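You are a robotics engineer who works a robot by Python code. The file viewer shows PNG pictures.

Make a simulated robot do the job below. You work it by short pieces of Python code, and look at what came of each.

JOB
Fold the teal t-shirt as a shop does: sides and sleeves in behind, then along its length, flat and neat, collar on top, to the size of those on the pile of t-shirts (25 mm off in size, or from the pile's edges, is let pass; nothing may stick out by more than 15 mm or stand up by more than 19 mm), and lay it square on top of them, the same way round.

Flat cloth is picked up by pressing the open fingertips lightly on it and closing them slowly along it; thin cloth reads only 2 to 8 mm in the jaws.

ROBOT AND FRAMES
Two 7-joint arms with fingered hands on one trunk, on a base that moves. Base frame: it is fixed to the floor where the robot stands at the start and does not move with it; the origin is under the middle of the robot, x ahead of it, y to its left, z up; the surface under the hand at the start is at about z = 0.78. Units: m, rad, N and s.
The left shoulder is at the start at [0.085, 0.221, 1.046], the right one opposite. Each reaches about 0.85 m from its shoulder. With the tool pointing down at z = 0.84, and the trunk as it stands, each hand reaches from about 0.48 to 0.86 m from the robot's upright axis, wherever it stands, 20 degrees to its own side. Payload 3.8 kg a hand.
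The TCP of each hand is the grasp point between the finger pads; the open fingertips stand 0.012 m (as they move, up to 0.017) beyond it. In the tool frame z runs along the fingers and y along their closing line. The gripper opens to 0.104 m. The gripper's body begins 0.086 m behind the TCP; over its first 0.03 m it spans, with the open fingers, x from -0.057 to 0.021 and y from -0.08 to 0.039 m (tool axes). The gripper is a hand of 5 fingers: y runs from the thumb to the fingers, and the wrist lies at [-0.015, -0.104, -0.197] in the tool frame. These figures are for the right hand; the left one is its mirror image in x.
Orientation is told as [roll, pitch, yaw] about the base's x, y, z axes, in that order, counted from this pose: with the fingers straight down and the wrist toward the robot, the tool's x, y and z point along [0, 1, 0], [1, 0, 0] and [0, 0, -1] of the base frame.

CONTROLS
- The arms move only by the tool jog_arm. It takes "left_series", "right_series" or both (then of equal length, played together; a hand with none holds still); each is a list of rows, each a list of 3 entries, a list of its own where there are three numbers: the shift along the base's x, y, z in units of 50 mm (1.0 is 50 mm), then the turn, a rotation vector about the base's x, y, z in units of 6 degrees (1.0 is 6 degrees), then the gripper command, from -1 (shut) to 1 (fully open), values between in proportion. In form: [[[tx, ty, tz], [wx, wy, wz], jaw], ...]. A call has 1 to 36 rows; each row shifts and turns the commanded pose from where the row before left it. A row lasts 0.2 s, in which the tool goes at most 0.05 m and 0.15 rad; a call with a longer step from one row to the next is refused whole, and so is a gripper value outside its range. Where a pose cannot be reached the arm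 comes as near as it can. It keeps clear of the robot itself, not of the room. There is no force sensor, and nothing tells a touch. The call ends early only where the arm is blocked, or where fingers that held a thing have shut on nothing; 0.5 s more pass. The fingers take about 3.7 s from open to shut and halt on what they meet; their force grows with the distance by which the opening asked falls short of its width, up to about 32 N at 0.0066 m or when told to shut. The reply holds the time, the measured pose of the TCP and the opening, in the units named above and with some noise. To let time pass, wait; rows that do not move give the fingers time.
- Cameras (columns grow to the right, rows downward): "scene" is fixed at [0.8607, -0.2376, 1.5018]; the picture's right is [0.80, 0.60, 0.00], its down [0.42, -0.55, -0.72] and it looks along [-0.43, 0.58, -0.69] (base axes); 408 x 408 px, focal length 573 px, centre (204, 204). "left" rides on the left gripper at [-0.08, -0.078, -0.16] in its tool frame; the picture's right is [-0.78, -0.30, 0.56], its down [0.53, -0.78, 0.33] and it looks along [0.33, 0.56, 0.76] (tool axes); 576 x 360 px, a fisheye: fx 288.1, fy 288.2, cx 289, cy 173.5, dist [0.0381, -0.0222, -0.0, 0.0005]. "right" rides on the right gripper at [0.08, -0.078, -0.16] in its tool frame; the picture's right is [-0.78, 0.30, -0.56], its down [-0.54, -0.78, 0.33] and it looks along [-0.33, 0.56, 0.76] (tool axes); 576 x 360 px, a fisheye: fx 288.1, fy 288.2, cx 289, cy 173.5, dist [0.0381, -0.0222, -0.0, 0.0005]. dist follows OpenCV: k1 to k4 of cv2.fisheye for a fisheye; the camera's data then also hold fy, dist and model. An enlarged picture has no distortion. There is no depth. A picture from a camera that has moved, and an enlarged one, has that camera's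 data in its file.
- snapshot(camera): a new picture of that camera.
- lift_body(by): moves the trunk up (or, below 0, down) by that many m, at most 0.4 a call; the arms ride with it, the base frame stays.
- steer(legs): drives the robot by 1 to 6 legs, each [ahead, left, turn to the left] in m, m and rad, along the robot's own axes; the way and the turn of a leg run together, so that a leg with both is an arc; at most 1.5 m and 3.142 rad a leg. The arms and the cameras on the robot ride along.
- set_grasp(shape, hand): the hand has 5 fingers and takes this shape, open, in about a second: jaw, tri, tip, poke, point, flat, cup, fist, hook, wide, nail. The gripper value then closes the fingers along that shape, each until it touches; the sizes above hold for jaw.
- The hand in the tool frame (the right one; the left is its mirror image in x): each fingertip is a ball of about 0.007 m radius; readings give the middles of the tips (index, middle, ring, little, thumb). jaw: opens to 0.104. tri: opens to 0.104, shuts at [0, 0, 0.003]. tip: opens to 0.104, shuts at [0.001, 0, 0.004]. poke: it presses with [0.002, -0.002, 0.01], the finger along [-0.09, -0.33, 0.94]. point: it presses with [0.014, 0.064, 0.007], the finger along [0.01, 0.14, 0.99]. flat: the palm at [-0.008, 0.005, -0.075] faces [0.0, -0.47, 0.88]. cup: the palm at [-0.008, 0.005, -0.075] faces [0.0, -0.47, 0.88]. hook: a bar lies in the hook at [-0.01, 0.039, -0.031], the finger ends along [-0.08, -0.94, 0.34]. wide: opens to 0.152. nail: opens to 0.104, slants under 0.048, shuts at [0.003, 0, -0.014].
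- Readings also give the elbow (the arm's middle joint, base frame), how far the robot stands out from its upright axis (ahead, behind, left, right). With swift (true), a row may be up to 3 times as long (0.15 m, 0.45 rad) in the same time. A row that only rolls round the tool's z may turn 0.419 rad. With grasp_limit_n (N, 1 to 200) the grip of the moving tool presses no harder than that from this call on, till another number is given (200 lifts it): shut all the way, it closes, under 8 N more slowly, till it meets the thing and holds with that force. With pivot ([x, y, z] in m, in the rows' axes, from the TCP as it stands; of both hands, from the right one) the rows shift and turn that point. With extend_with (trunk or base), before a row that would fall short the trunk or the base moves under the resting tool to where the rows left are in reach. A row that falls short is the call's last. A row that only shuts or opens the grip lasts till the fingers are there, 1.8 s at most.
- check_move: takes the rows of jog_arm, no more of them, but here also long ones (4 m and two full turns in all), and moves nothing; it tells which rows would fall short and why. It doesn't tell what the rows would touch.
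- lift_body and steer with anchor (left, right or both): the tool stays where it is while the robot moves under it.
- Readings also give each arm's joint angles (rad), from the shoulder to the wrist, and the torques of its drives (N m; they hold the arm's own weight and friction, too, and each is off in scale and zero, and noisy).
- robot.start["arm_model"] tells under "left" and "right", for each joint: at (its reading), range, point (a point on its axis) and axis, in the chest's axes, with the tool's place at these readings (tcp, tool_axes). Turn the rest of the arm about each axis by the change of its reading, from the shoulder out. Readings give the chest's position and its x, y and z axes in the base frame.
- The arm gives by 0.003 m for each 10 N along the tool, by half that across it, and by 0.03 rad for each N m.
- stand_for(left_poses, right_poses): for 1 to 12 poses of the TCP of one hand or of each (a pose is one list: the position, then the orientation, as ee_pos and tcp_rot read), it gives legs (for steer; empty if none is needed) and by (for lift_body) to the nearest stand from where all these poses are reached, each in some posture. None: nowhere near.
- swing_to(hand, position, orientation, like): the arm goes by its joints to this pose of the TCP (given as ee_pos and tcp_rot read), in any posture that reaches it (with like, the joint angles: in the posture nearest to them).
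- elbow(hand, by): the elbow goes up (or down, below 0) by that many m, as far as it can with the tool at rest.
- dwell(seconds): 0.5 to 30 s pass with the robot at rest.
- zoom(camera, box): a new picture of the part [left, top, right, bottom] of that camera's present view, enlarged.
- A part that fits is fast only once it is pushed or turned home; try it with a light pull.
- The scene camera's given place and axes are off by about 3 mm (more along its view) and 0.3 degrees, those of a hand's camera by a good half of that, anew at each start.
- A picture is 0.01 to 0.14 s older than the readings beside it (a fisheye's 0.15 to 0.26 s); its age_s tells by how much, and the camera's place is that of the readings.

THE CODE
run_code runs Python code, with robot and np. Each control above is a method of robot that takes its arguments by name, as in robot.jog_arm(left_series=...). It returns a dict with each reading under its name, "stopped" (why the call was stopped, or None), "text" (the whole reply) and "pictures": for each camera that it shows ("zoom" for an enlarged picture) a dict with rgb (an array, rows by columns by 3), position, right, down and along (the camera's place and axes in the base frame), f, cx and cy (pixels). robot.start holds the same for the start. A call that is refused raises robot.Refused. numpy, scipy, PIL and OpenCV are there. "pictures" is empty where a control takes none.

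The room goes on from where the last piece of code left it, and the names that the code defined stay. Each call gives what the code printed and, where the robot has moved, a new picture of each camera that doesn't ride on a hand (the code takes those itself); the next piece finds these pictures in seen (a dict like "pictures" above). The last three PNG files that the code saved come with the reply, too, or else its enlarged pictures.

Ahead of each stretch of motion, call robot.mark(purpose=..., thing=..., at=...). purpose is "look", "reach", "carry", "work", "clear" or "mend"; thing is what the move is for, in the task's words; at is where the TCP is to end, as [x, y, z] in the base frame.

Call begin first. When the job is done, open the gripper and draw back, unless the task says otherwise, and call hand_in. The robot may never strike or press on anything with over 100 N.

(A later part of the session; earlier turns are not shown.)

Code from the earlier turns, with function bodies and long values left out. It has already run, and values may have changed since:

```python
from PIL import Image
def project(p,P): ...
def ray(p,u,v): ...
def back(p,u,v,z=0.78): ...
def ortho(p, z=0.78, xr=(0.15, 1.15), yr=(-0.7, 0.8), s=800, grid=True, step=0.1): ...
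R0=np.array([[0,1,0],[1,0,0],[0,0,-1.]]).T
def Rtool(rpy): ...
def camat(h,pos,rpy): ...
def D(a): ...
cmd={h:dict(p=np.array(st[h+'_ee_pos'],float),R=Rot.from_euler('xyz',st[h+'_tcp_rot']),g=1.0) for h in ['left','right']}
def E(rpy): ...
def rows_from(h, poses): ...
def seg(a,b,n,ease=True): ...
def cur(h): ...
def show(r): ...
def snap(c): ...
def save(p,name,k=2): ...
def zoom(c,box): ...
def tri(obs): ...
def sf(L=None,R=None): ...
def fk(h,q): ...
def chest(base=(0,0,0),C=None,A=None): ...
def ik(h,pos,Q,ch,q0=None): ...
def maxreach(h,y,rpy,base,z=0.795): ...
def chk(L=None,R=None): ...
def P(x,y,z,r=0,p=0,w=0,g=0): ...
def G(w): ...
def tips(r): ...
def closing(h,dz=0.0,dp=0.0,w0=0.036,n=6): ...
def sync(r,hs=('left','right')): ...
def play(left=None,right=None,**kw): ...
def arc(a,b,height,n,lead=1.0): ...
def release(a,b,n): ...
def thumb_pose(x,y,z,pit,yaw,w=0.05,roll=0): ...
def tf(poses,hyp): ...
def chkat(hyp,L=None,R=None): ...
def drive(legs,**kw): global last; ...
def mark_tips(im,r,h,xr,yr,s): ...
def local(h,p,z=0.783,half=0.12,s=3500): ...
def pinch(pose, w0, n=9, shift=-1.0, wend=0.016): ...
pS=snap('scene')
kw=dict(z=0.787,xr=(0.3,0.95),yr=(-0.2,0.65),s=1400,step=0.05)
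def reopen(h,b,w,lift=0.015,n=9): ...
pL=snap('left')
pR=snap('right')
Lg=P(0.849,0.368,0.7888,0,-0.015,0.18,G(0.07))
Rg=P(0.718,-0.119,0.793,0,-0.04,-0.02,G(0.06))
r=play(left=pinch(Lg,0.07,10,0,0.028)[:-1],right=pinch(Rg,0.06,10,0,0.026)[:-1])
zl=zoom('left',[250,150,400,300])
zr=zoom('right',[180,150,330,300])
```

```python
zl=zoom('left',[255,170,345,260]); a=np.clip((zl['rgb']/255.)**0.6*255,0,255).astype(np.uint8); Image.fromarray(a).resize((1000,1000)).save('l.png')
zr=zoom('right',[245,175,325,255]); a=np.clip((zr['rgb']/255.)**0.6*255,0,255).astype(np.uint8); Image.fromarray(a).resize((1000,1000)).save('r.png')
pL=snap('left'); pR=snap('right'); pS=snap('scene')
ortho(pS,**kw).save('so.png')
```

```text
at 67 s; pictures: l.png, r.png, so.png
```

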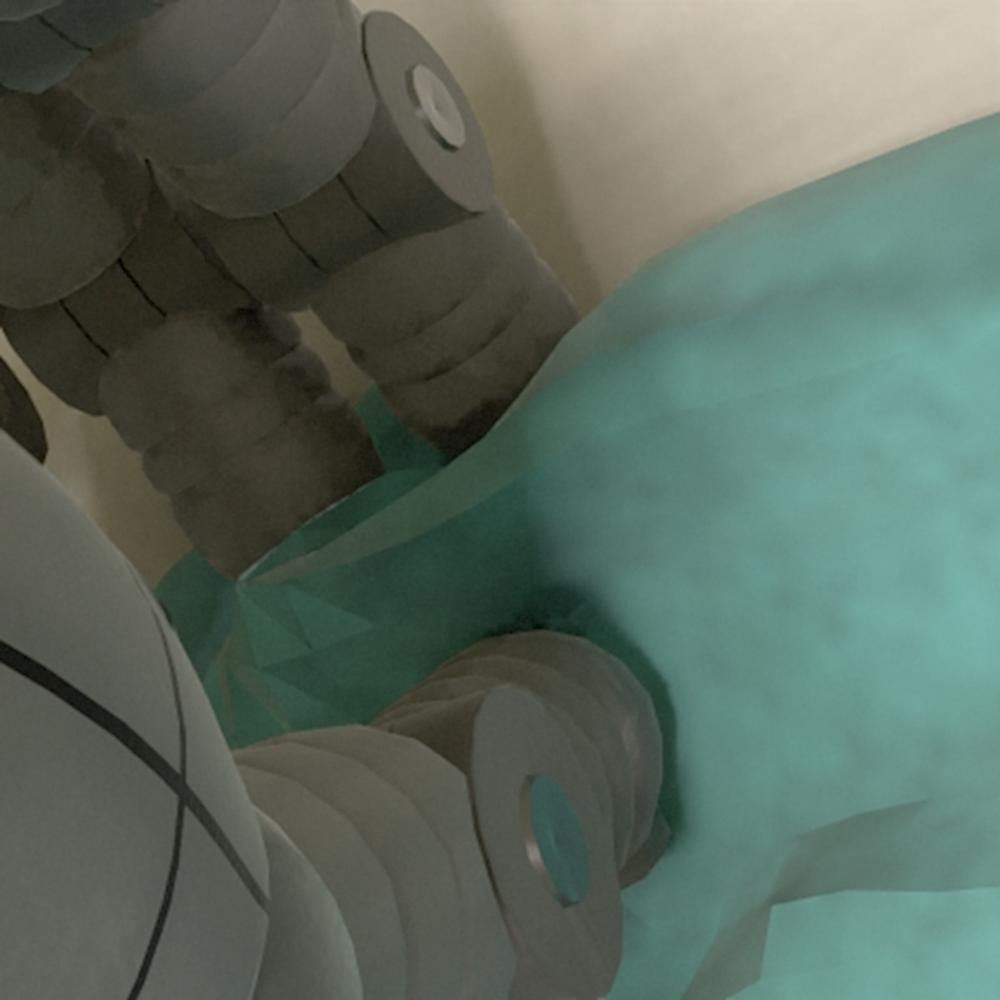

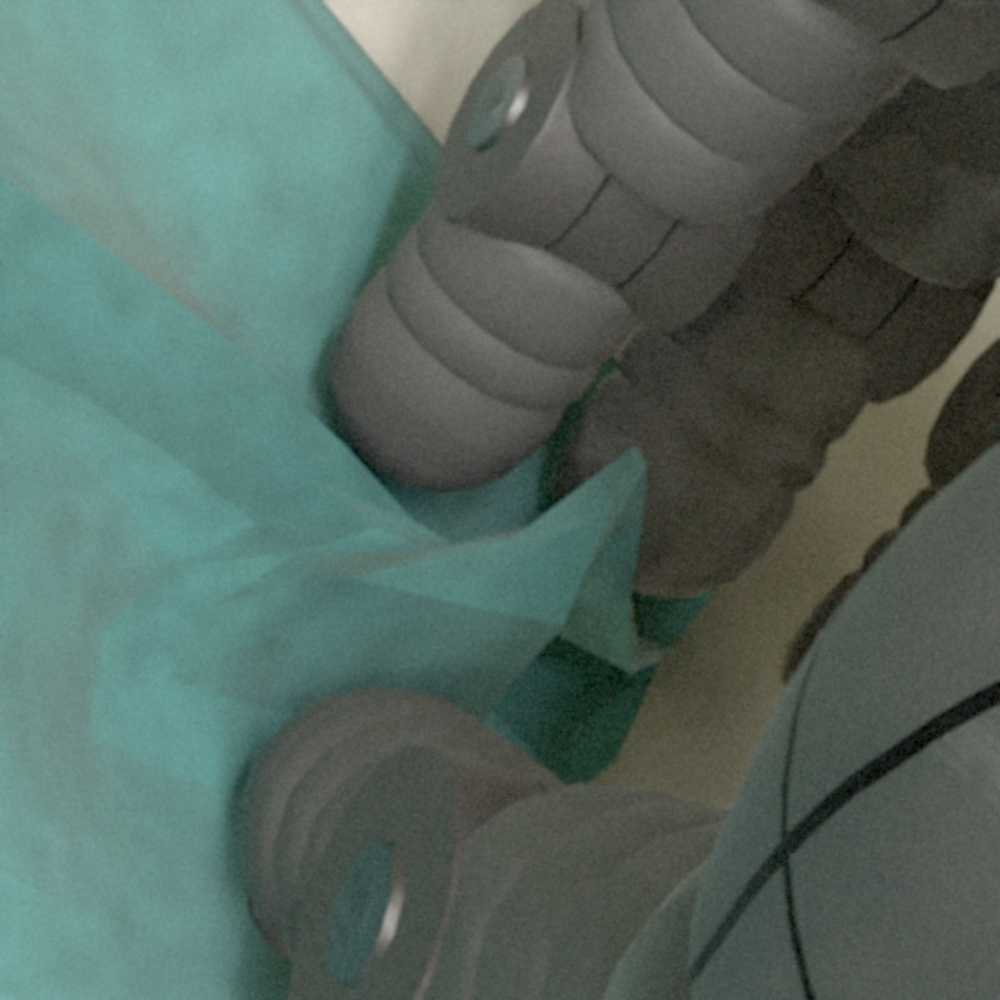

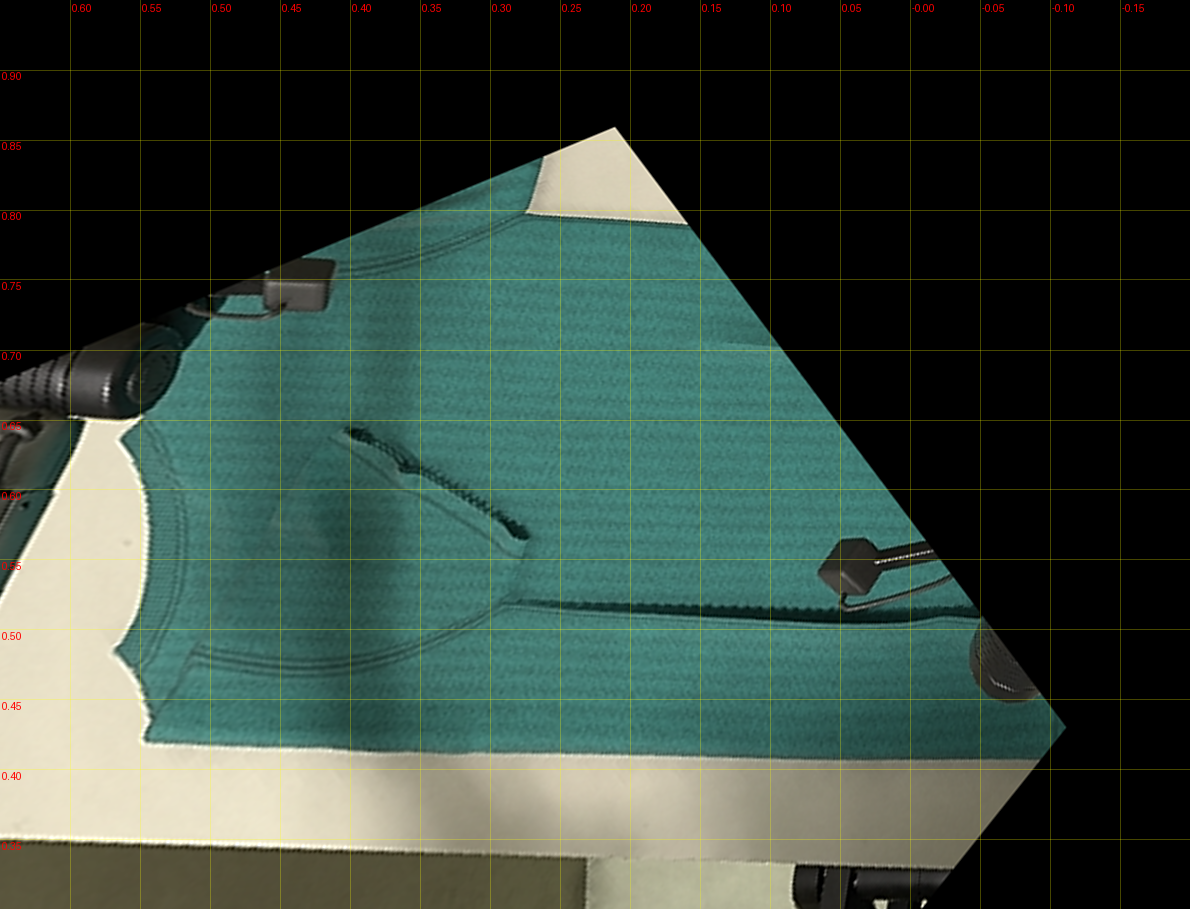

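```python
Lg2=P(0.849,0.368,0.7885,0,-0.05,0.18,-1); Rg2=P(0.718,-0.119,0.7915,0,-0.10,-0.02,-1)
r=play(left=[(Lg2[0],Lg2[1],G(0.02)),Lg2],right=[(Rg2[0],Rg2[1],G(0.02)),Rg2],grasp_limit_n=12); tips(r)
def bright(z,name,sz=900):
    a=np.clip((z['rgb']/255.)**0.65*255,0,255).astype(np.uint8); Image.fromarray(a).resize((sz,sz),Image.LANCZOS).save(name)
bright(zoom('left',[255,160,365,270]),'l.png'); bright(zoom('right',[225,160,335,270]),'r.png')
```

```text
t 69.2 stopped None
left [0.8472, 0.3685, 0.7915] [-0.004, -0.049, 0.18] w 0.0 elb [0.4251, 0.3732, 1.1001] cmd [0.849  0.368  0.7885]
right [0.7175, -0.1178, 0.7952] [0.007, -0.099, -0.017] w 0.0 elb [0.4088, -0.4019, 1.0161] cmd [ 0.718  -0.119   0.7915]
base [0.0944, -0.001, -0.001] chest [0.1409, 0.0, 1.056] [-0.136, 0.32]
left tips [[-0.0056, 0.0056, 0.0049], [0.0109, 0.0036, 0.0053], [0.0277, 0.0006, 0.0005], [0.0429, 0.0021, -0.012], [0.0005, -0.0111, 0.0038]] tq [14.12, 1.62, 2.81, -2.69, -0.3, 0.32, 0.0]
right tips [[0.0065, 0.0052, 0.0051], [-0.0108, 0.0027, 0.0041], [-0.0281, 0.0001, 0.0014], [-0.0433, 0.0028, -0.0125], [-0.0007, -0.0084, 0.0042]] tq [12.86, -0.12, 6.34, 0.86, -0.36, 0.13, -0.12]
at 69 s; pictures: scene, l.png, r.png
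```

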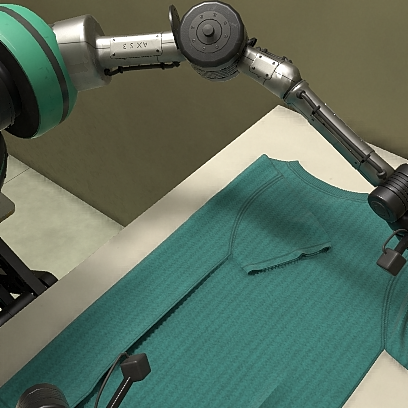

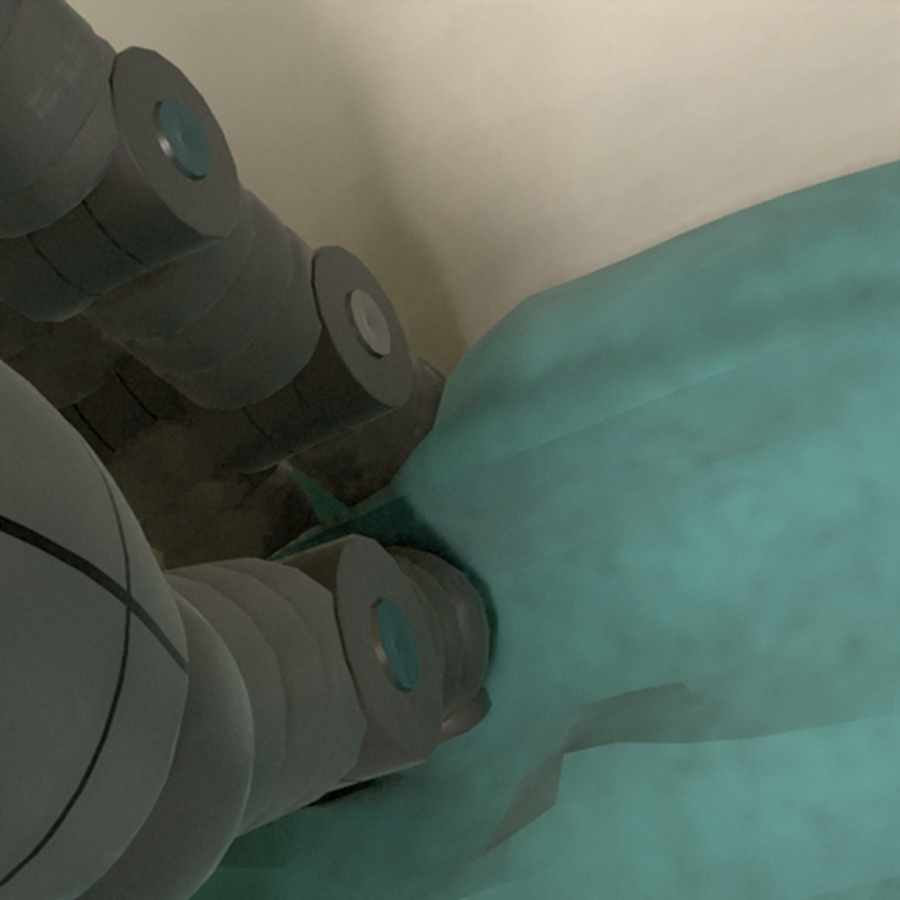

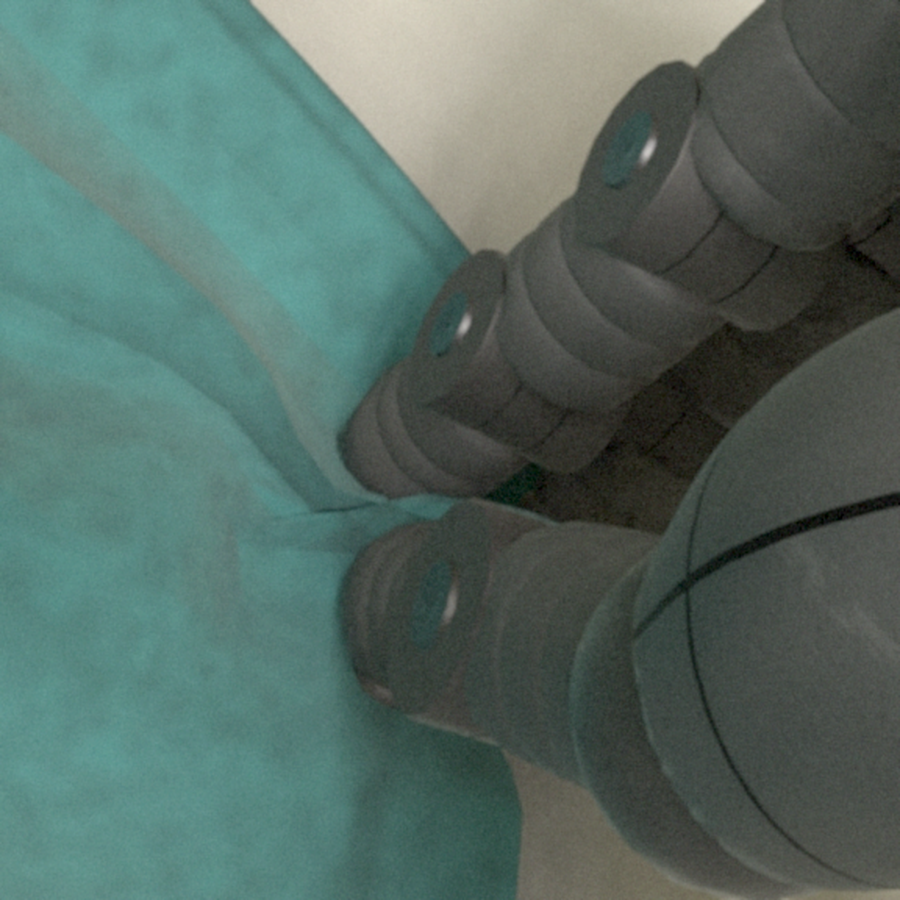

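```python
robot.mark(purpose='work',thing='teal t-shirt: fold the far side and sleeve in',at=[0.53,0.372,0.812])
Le=P(0.53,0.372,0.814,-0.25,-0.5,-0.12,-1); Re=P(0.64,-0.119,0.810,0,-0.45,0,-1)
Ls=arc(cur('left'),Le,0.125,18,0.7); Rs=arc(cur('right'),Re,0.03,18,0.7)
print(chk(Ls,Rs))
r=play(left=Ls[:5],right=Rs[:5]); tips(r)
bright(zoom('left',[225,100,445,320]),'l.png'); bright(zoom('right',[145,100,365,320]),'r.png')
```

```text
every row is in reach
t 71.1 stopped None
left [0.7956, 0.369, 0.878] [-0.07, -0.15, 0.098] w 0.0 elb [0.351, 0.4332, 1.1569] cmd [0.7964 0.3687 0.8777]
right [0.705, -0.1183, 0.8151] [0.004, -0.184, -0.016] w 0.0 elb [0.399, -0.415, 1.0201] cmd [ 0.7051 -0.119   0.815 ]
base [0.0945, -0.001, -0.003] chest [0.1418, 0.0001, 1.0559] [-0.136, 0.32]
left tips [[-0.0041, 0.0052, 0.0053], [0.0109, 0.0036, 0.0053], [0.0277, 0.0006, 0.0005], [0.0429, 0.0021, -0.012], [0.0005, -0.0111, 0.0038]] tq [13.11, 6.14, 6.24, -3.56, -0.17, 0.87, -0.01]
right tips [[0.0065, 0.0052, 0.0051], [-0.0108, 0.0027, 0.0041], [-0.0281, 0.0001, 0.0014], [-0.0433, 0.0028, -0.0125], [-0.0007, -0.0084, 0.0042]] tq [15.16, -0.94, 8.74, 1.33, -0.8, -0.33, -0.01]
at 72 s; pictures: scene, l.png, r.png
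```

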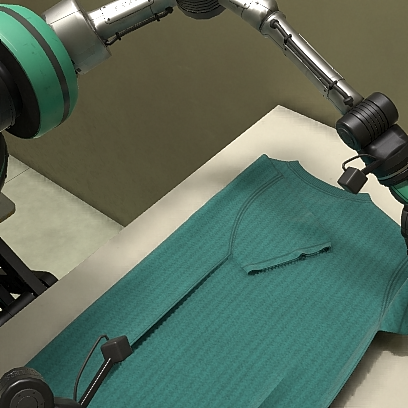

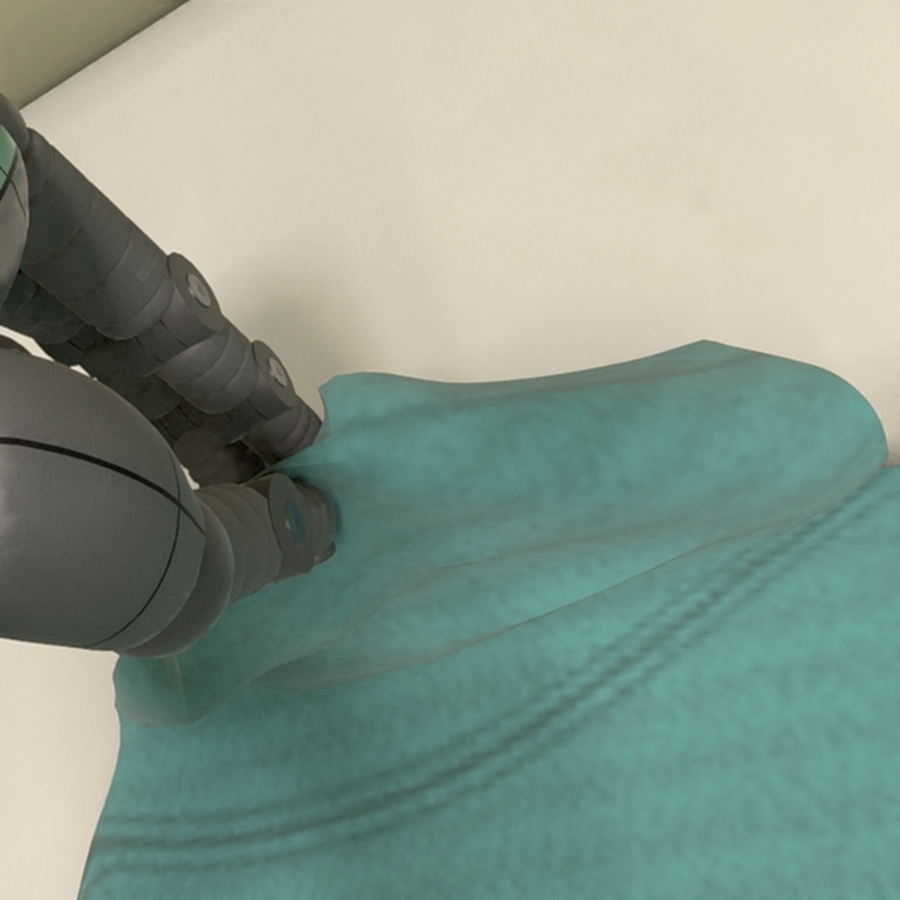

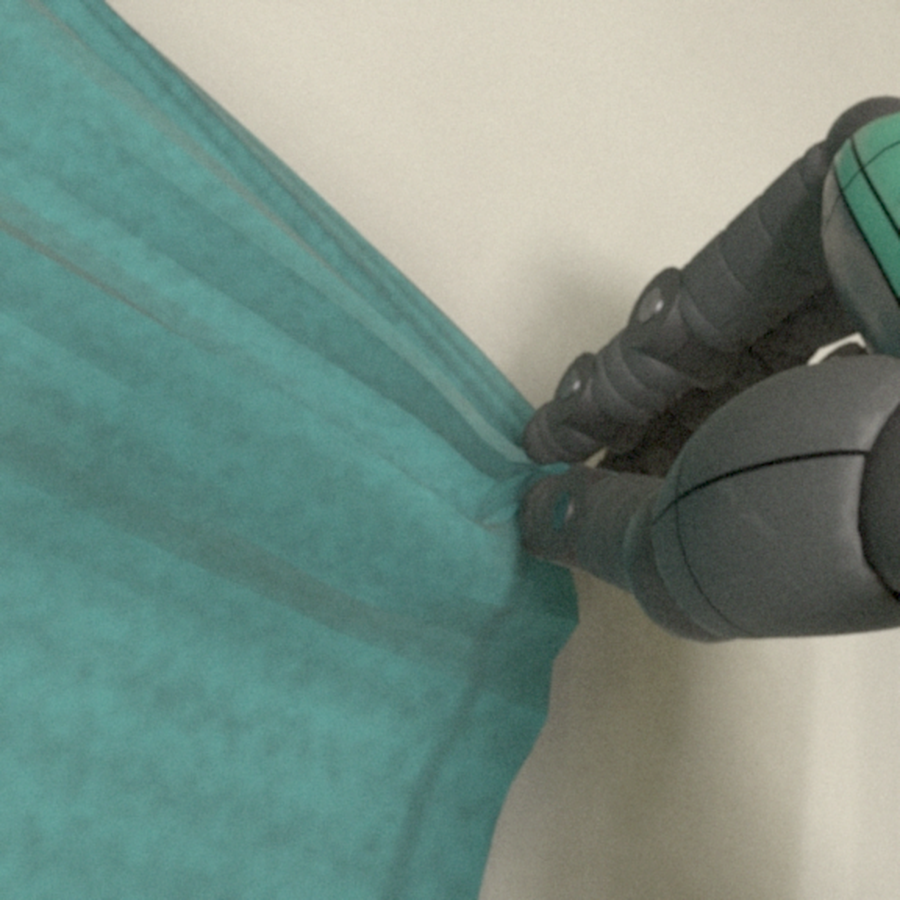

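```python
r=play(left=Ls[5:],right=Rs[5:]); tips(r)
pL=snap('left'); pR=snap('right'); pS=snap('scene')
kw=dict(z=0.787,xr=(0.3,0.9),yr=(-0.2,0.65),s=1400,step=0.05)
save(pS,'s.png'); ortho(pS,**kw).save('so.png'); save(pR,'r.png')
```

```text
t 75.6 stopped None
left [0.5291, 0.3724, 0.8138] [-0.253, -0.499, -0.121] w 0.0 elb [0.0552, 0.3709, 0.8259] cmd [0.53  0.372 0.814]
right [0.6402, -0.1193, 0.8098] [0.007, -0.45, -0.004] w 0.0 elb [0.399, -0.3941, 1.137] cmd [ 0.64  -0.119  0.81 ]
base [0.0944, -0.001, -0.003] chest [0.1432, -0.0003, 1.0543] [-0.136, 0.32]
left tips [[-0.0036, 0.0059, 0.005], [0.0109, 0.0036, 0.0053], [0.0277, 0.0006, 0.0005], [0.0429, 0.0021, -0.012], [0.0001, -0.0098, 0.0032]] tq [1.27, 7.41, 4.3, 5.98, 0.53, 0.91, 0.01]
right tips [[0.0065, 0.0052, 0.0051], [-0.0108, 0.0027, 0.0041], [-0.0281, 0.0001, 0.0014], [-0.0433, 0.0028, -0.0125], [-0.0007, -0.0084, 0.0042]] tq [12.45, -2.43, 6.81, -0.2, -0.71, 0.5, -0.04]
at 76 s; pictures: scene, s.png, so.png, r.png
```

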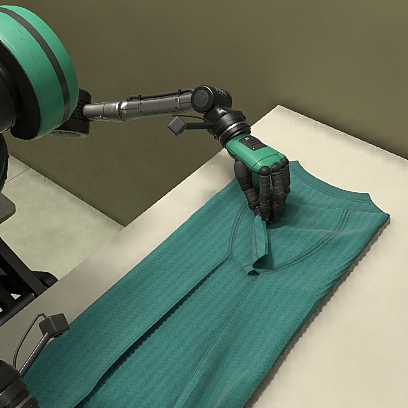

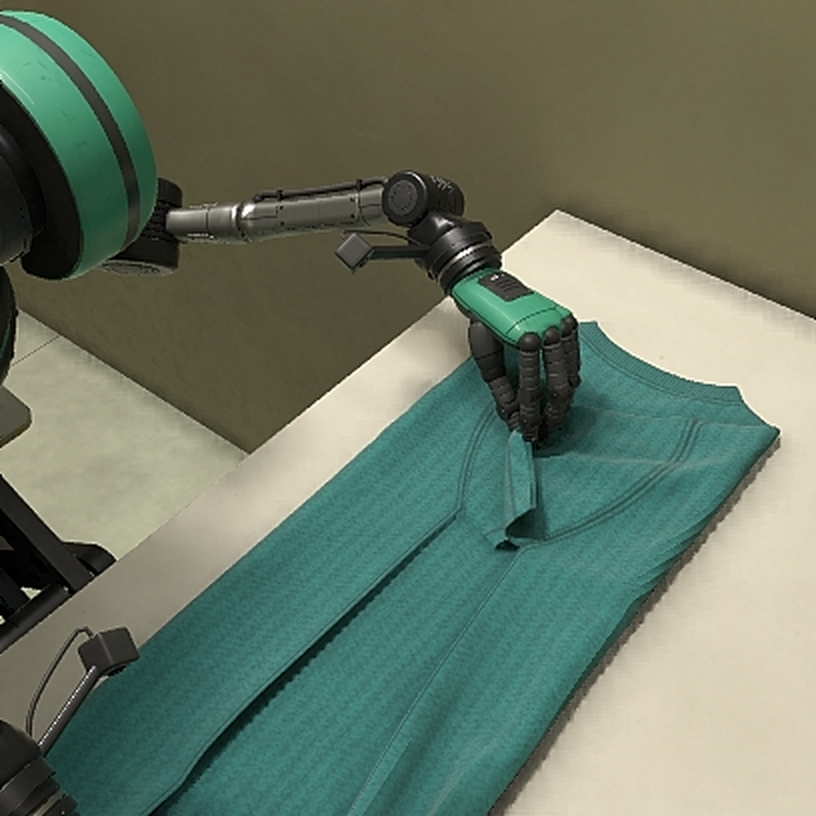

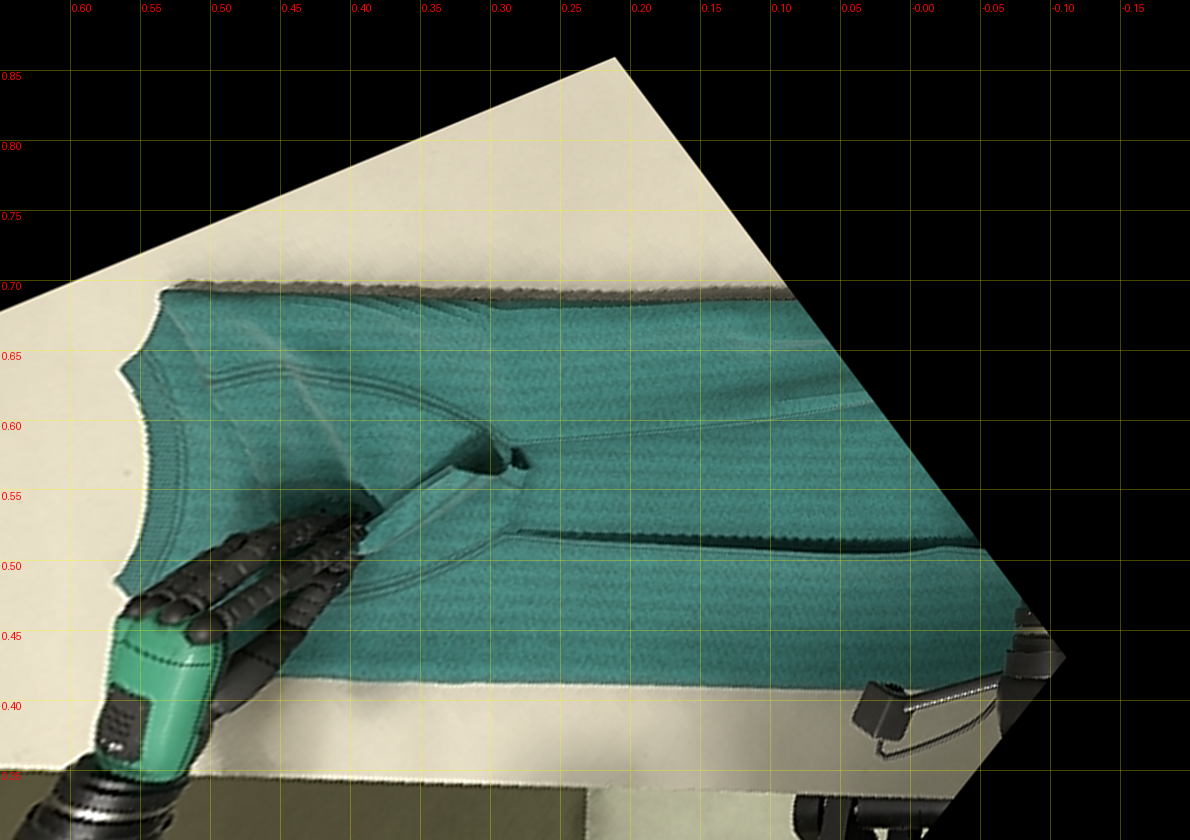

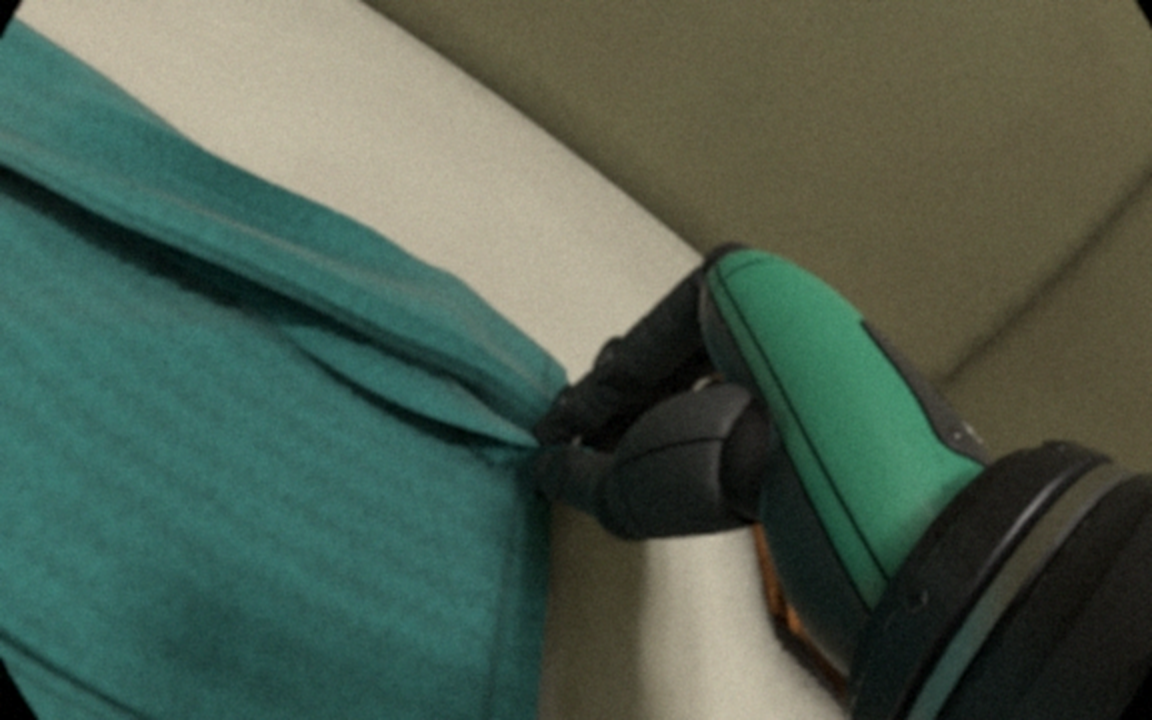

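```python
local('right',pR,z=0.795,half=0.14,s=3200).save('r.png')
bright(zoom('right',[120,110,320,310]),'r2.png',1100)
bright(zoom('scene',[130,300,270,408]),'s.png',900)
```

```text
at 76 s; pictures: r.png, r2.png, s.png
```

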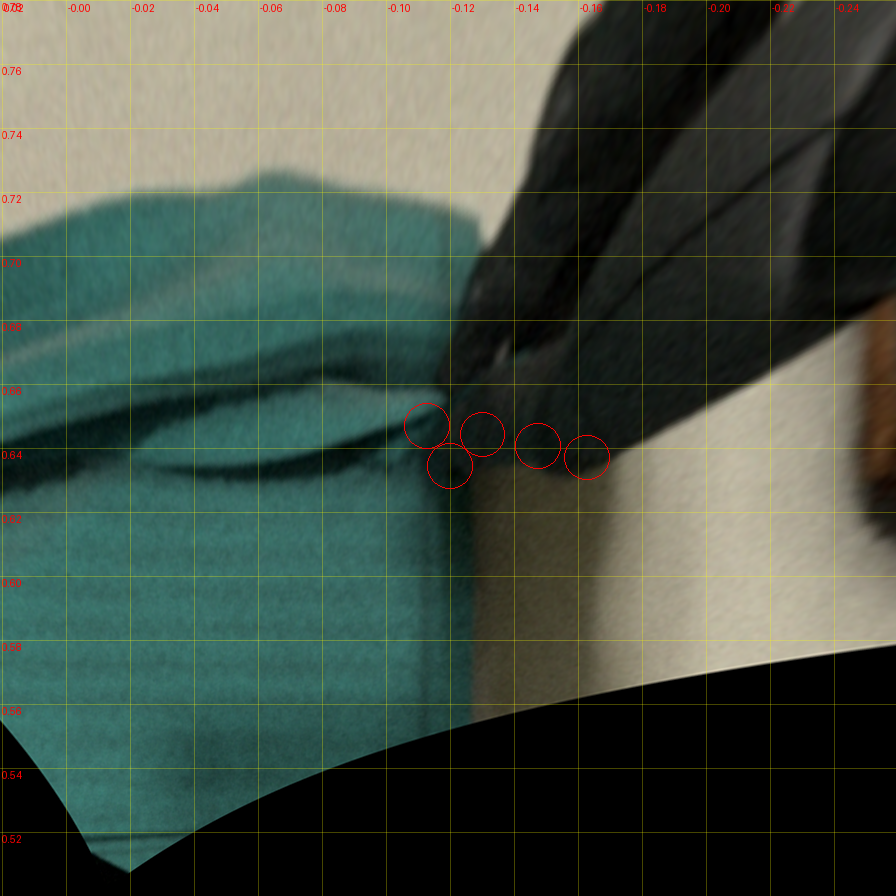

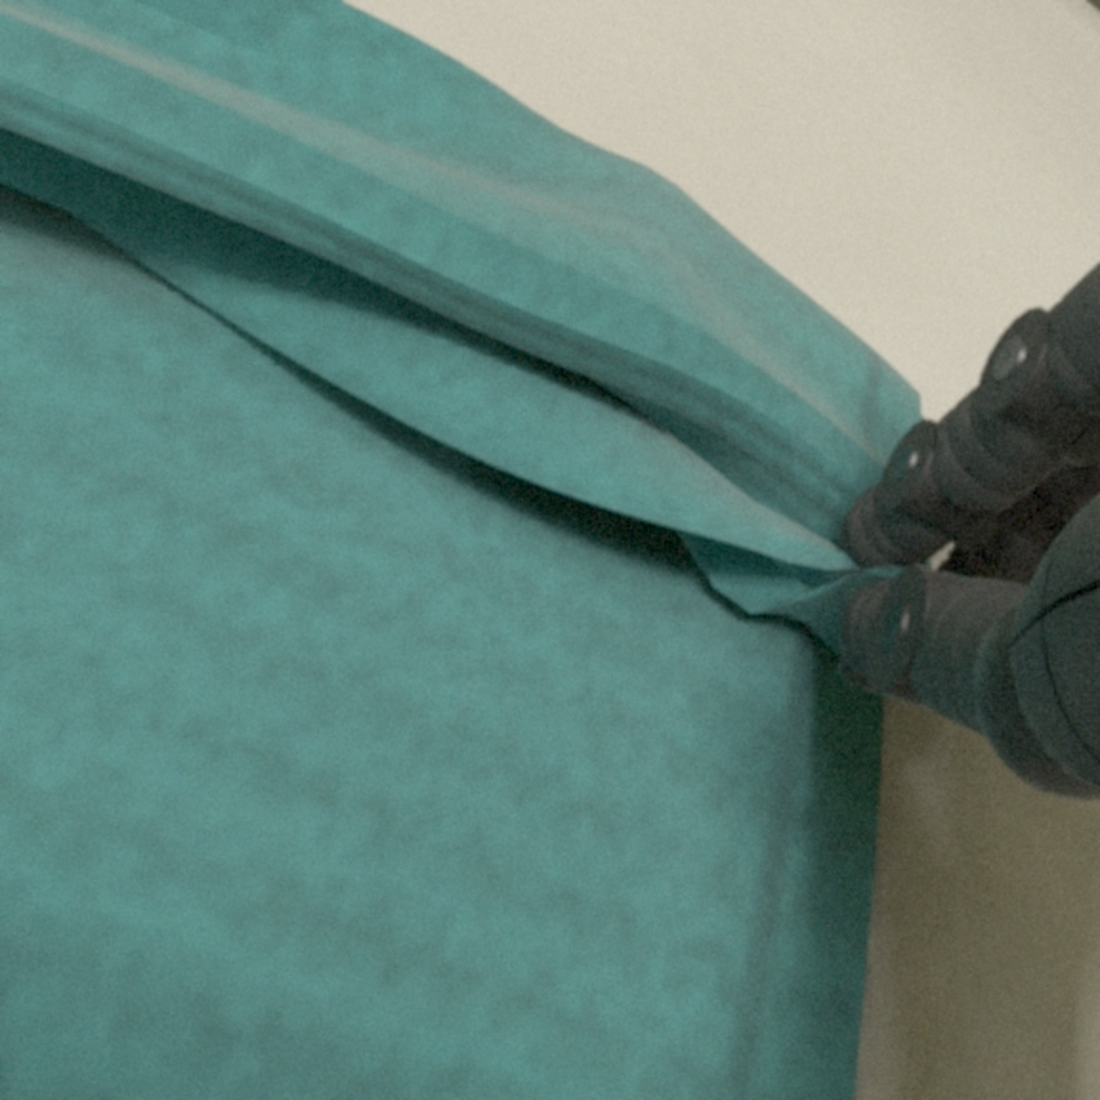

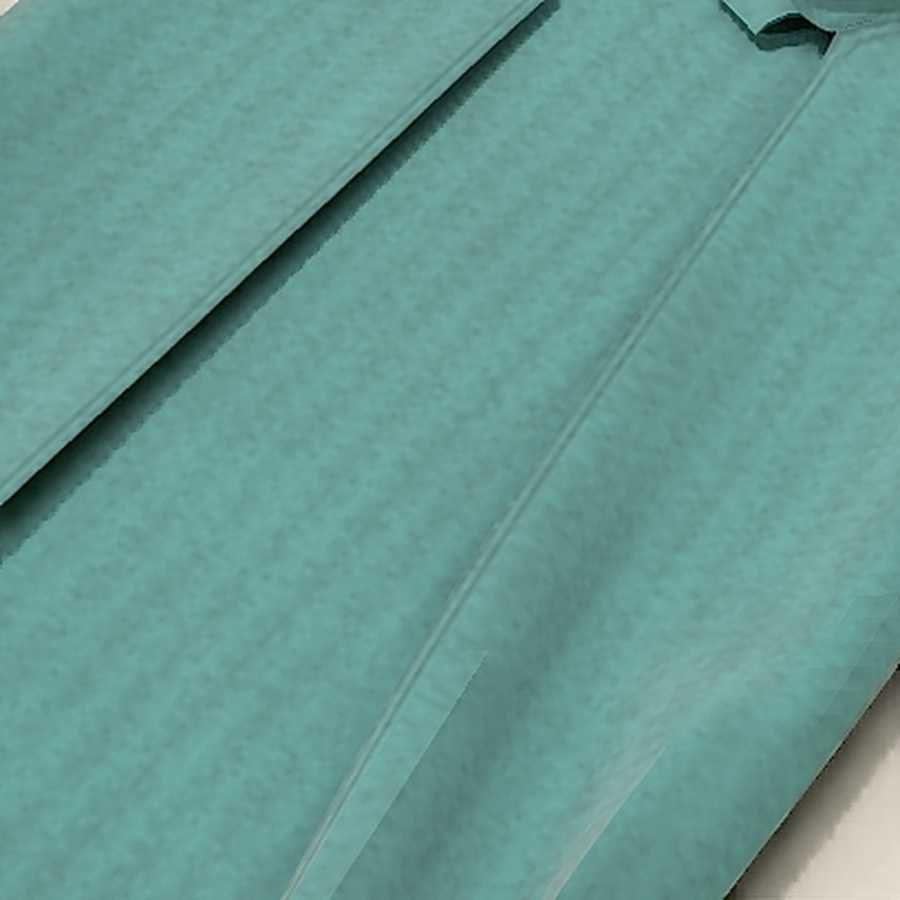

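```python
def ftips(h,w):
    s=1 if h=='right' else -1; y=w/2+0.007
    return np.array([[0.006*s,y,0.004],[-0.011*s,y,0.004],[-0.028*s,y,0.0],[-0.043*s,y+0.003,-0.012],[0,-y,0.003]])
def finger_pose(h,x,y,zb,rpy,w):
    Q=E(rpy); T=(Q.as_matrix()@R0@ftips(h,w).T).T
    c=(T[0]+T[1])/2
    return (np.array([x-c[0],y-c[1],zb+0.007-T[:4,2].min()]),Q,G(w))
R4=P(0.628,-0.119,0.810,0,-0.45,0,-1)
r=play(right=seg(cur('right'),R4,2),quiet=True)
robot.mark(purpose='clear',thing='far side of the teal t-shirt',at=[0.52,0.38,0.825])
L5=finger_pose('left',0.55,0.378,0.812,[-0.2,-0.1,-0.12],0.045); R5=finger_pose('right',0.655,-0.115,0.812,[0,-0.1,0],0.045)
Ls=release(cur('left'),L5,8); Rs=release(cur('right'),R5,8); print(chk(Ls,Rs))
r=play(left=Ls,right=Rs); tips(r)
pL=snap('left'); pR=snap('right'); pS=snap('scene')
local('right',pR,z=0.795,half=0.14,s=3200).save('r.png')
bright(zoom('right',[120,110,320,310]),'r2.png',1000)
zs=zoom('scene',[200,170,330,300]); bright(zs,'s.png',900)
```

```text
every row is in reach
t 79.9 stopped None
left [0.5201, 0.3813, 0.8223] [-0.203, -0.101, -0.115] w 0.0436 elb [0.097, 0.4479, 0.879] cmd [0.5202 0.3799 0.8221]
right [0.6261, -0.1118, 0.8204] [0.005, -0.105, -0.002] w 0.0438 elb [0.3879, -0.406, 1.1401] cmd [ 0.6252 -0.1125  0.82  ]
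base [0.0944, -0.001, -0.001] chest [0.1424, 0.0001, 1.0553] [-0.136, 0.32]
left tips [[-0.006, 0.0286, 0.0031], [0.0106, 0.0286, 0.0048], [0.0279, 0.0299, 0.0002], [0.0437, 0.0317, -0.0121], [0.0002, -0.0307, 0.0033]] tq [2.08, 8.29, 5.49, 4.01, 0.11, 0.86, 0.01]
right tips [[0.0063, 0.0288, 0.0039], [-0.0101, 0.0294, 0.004], [-0.0282, 0.03, 0.0008], [-0.0424, 0.0315, -0.012], [0.0002, -0.0304, 0.0027]] tq [13.07, -2.44, 7.72, -0.74, -0.8, -0.05, 0.04]
at 80 s; pictures: scene, r.png, r2.png, s.png
```

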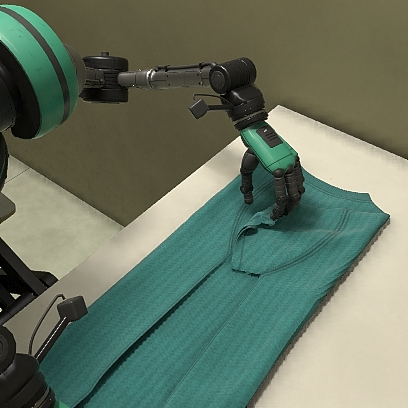

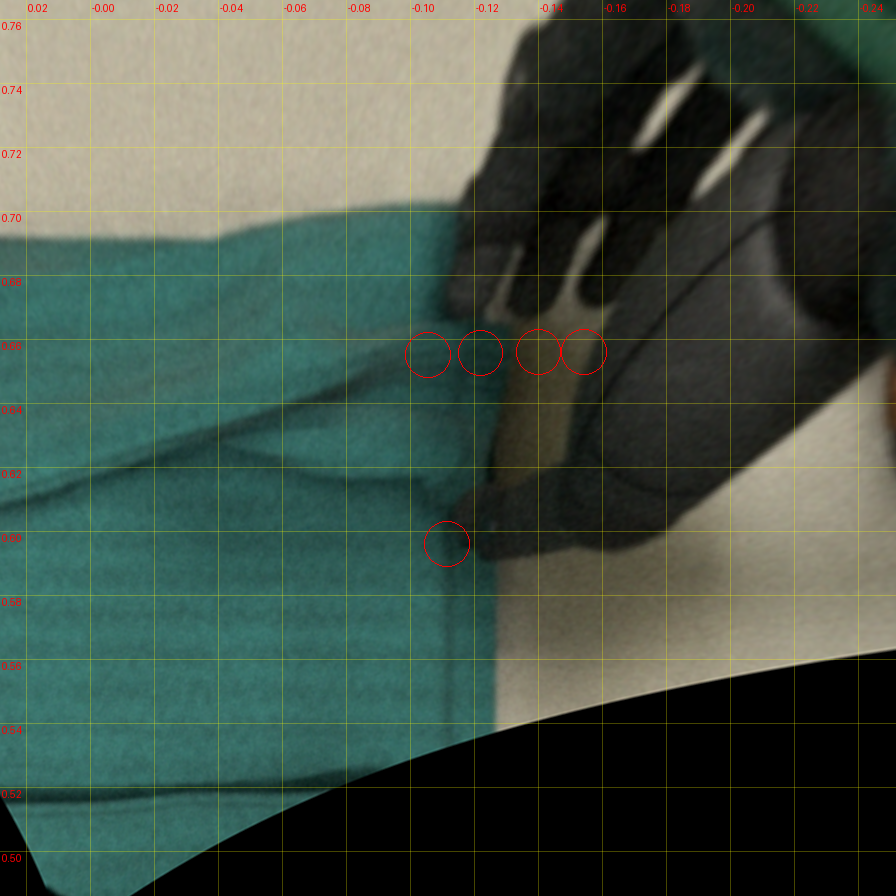

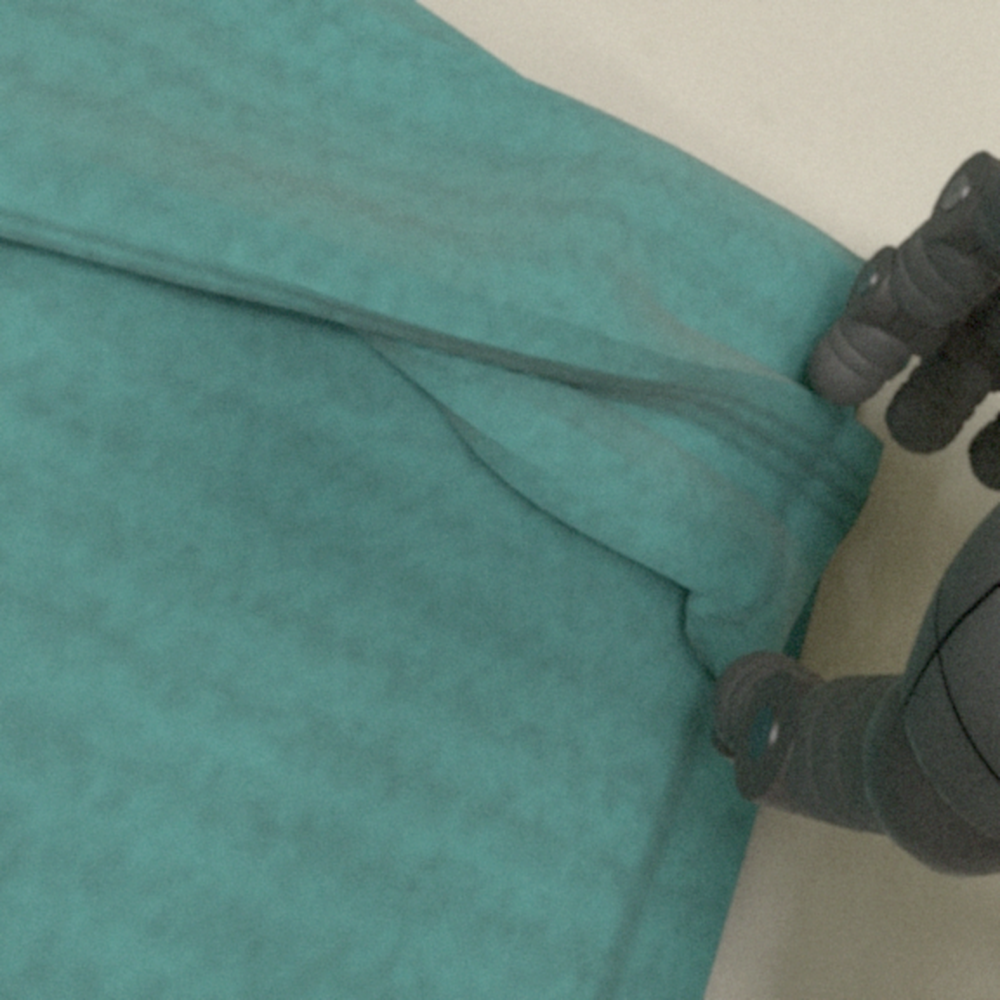

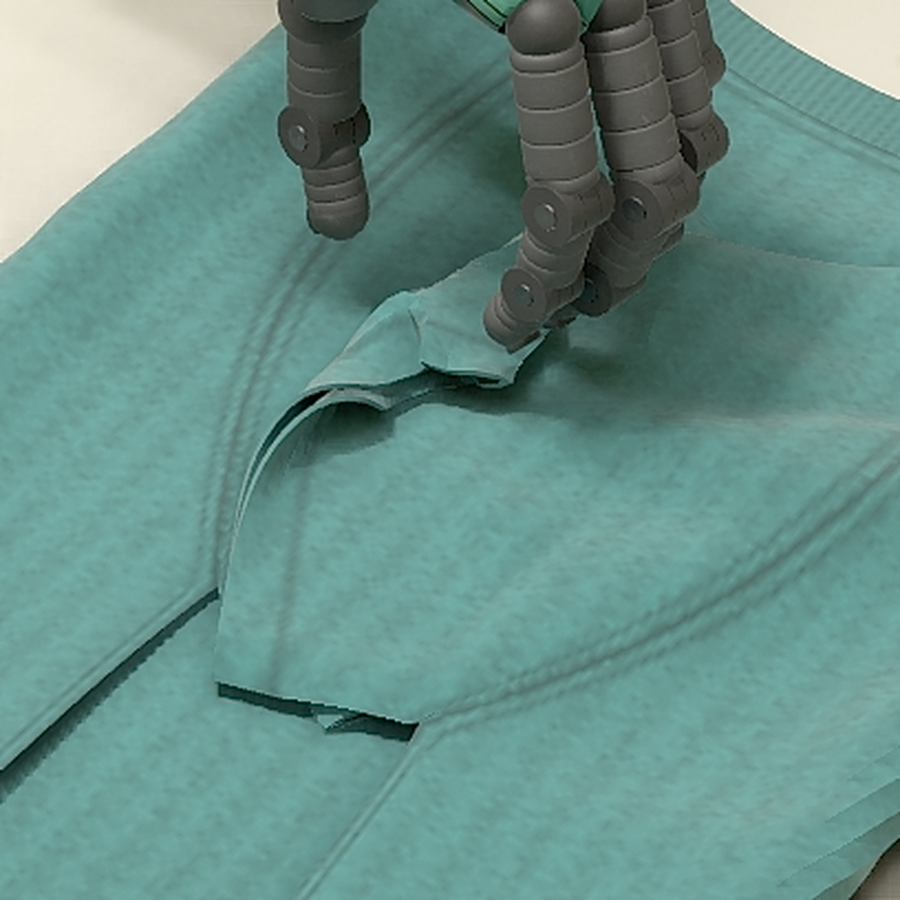

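```python
w=0.045
a=finger_pose('left',0.578,0.372,0.815,[-0.15,0.05,-0.1],w); b=finger_pose('left',0.574,0.372,0.797,[-0.12,0.18,-0.1],w)
c=finger_pose('left',0.465,0.376,0.7935,[-0.2,0.22,-0.1],w); d=finger_pose('left',0.45,0.378,0.84,[-0.25,0.2,-0.15],w)
Ls=seg(cur('left'),a,3)+seg(a,b,2)+seg(b,c,10,False)+seg(c,d,3)
a=finger_pose('right',0.682,-0.105,0.815,[0,0.05,0],w); b=finger_pose('right',0.678,-0.105,0.7935,[0,0.18,0],w)
c=finger_pose('right',0.585,-0.105,0.7905,[0,0.2,0],w); d=finger_pose('right',0.575,-0.105,0.85,[0,0.15,0],w)
Rs=seg(cur('right'),a,3)+seg(a,b,2)+seg(b,c,10,False)+seg(c,d,3)
t=chk(Ls,Rs); print(t)
if t.startswith('every'):
    robot.mark(purpose='work',thing='teal t-shirt: stroke the folded edge flat',at=list(Ls[-1][0]))
    r=play(left=Ls,right=Rs)
pL=snap('left'); pR=snap('right'); pS=snap('scene')
save(pS,'s.png'); ortho(pS,**kw).save('so.png'); ortho(pR,**kw).save('r.png')
```

```text
every row is in reach
t 84.6 stopped None
left [0.4219, 0.3809, 0.8595] [-0.246, 0.199, -0.147] w 0.0436 elb [0.087, 0.4509, 0.889] cmd [0.4221 0.3808 0.8596]
right [0.5467, -0.1022, 0.8658] [0.0, 0.147, -0.003] w 0.044 elb [0.3638, -0.4143, 1.1689] cmd [ 0.5464 -0.1025  0.8654]
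base [0.0944, -0.001, -0.003] chest [0.1421, -0.0, 1.0562] [-0.136, 0.32]
at 85 s; pictures: scene, s.png, so.png, r.png
```

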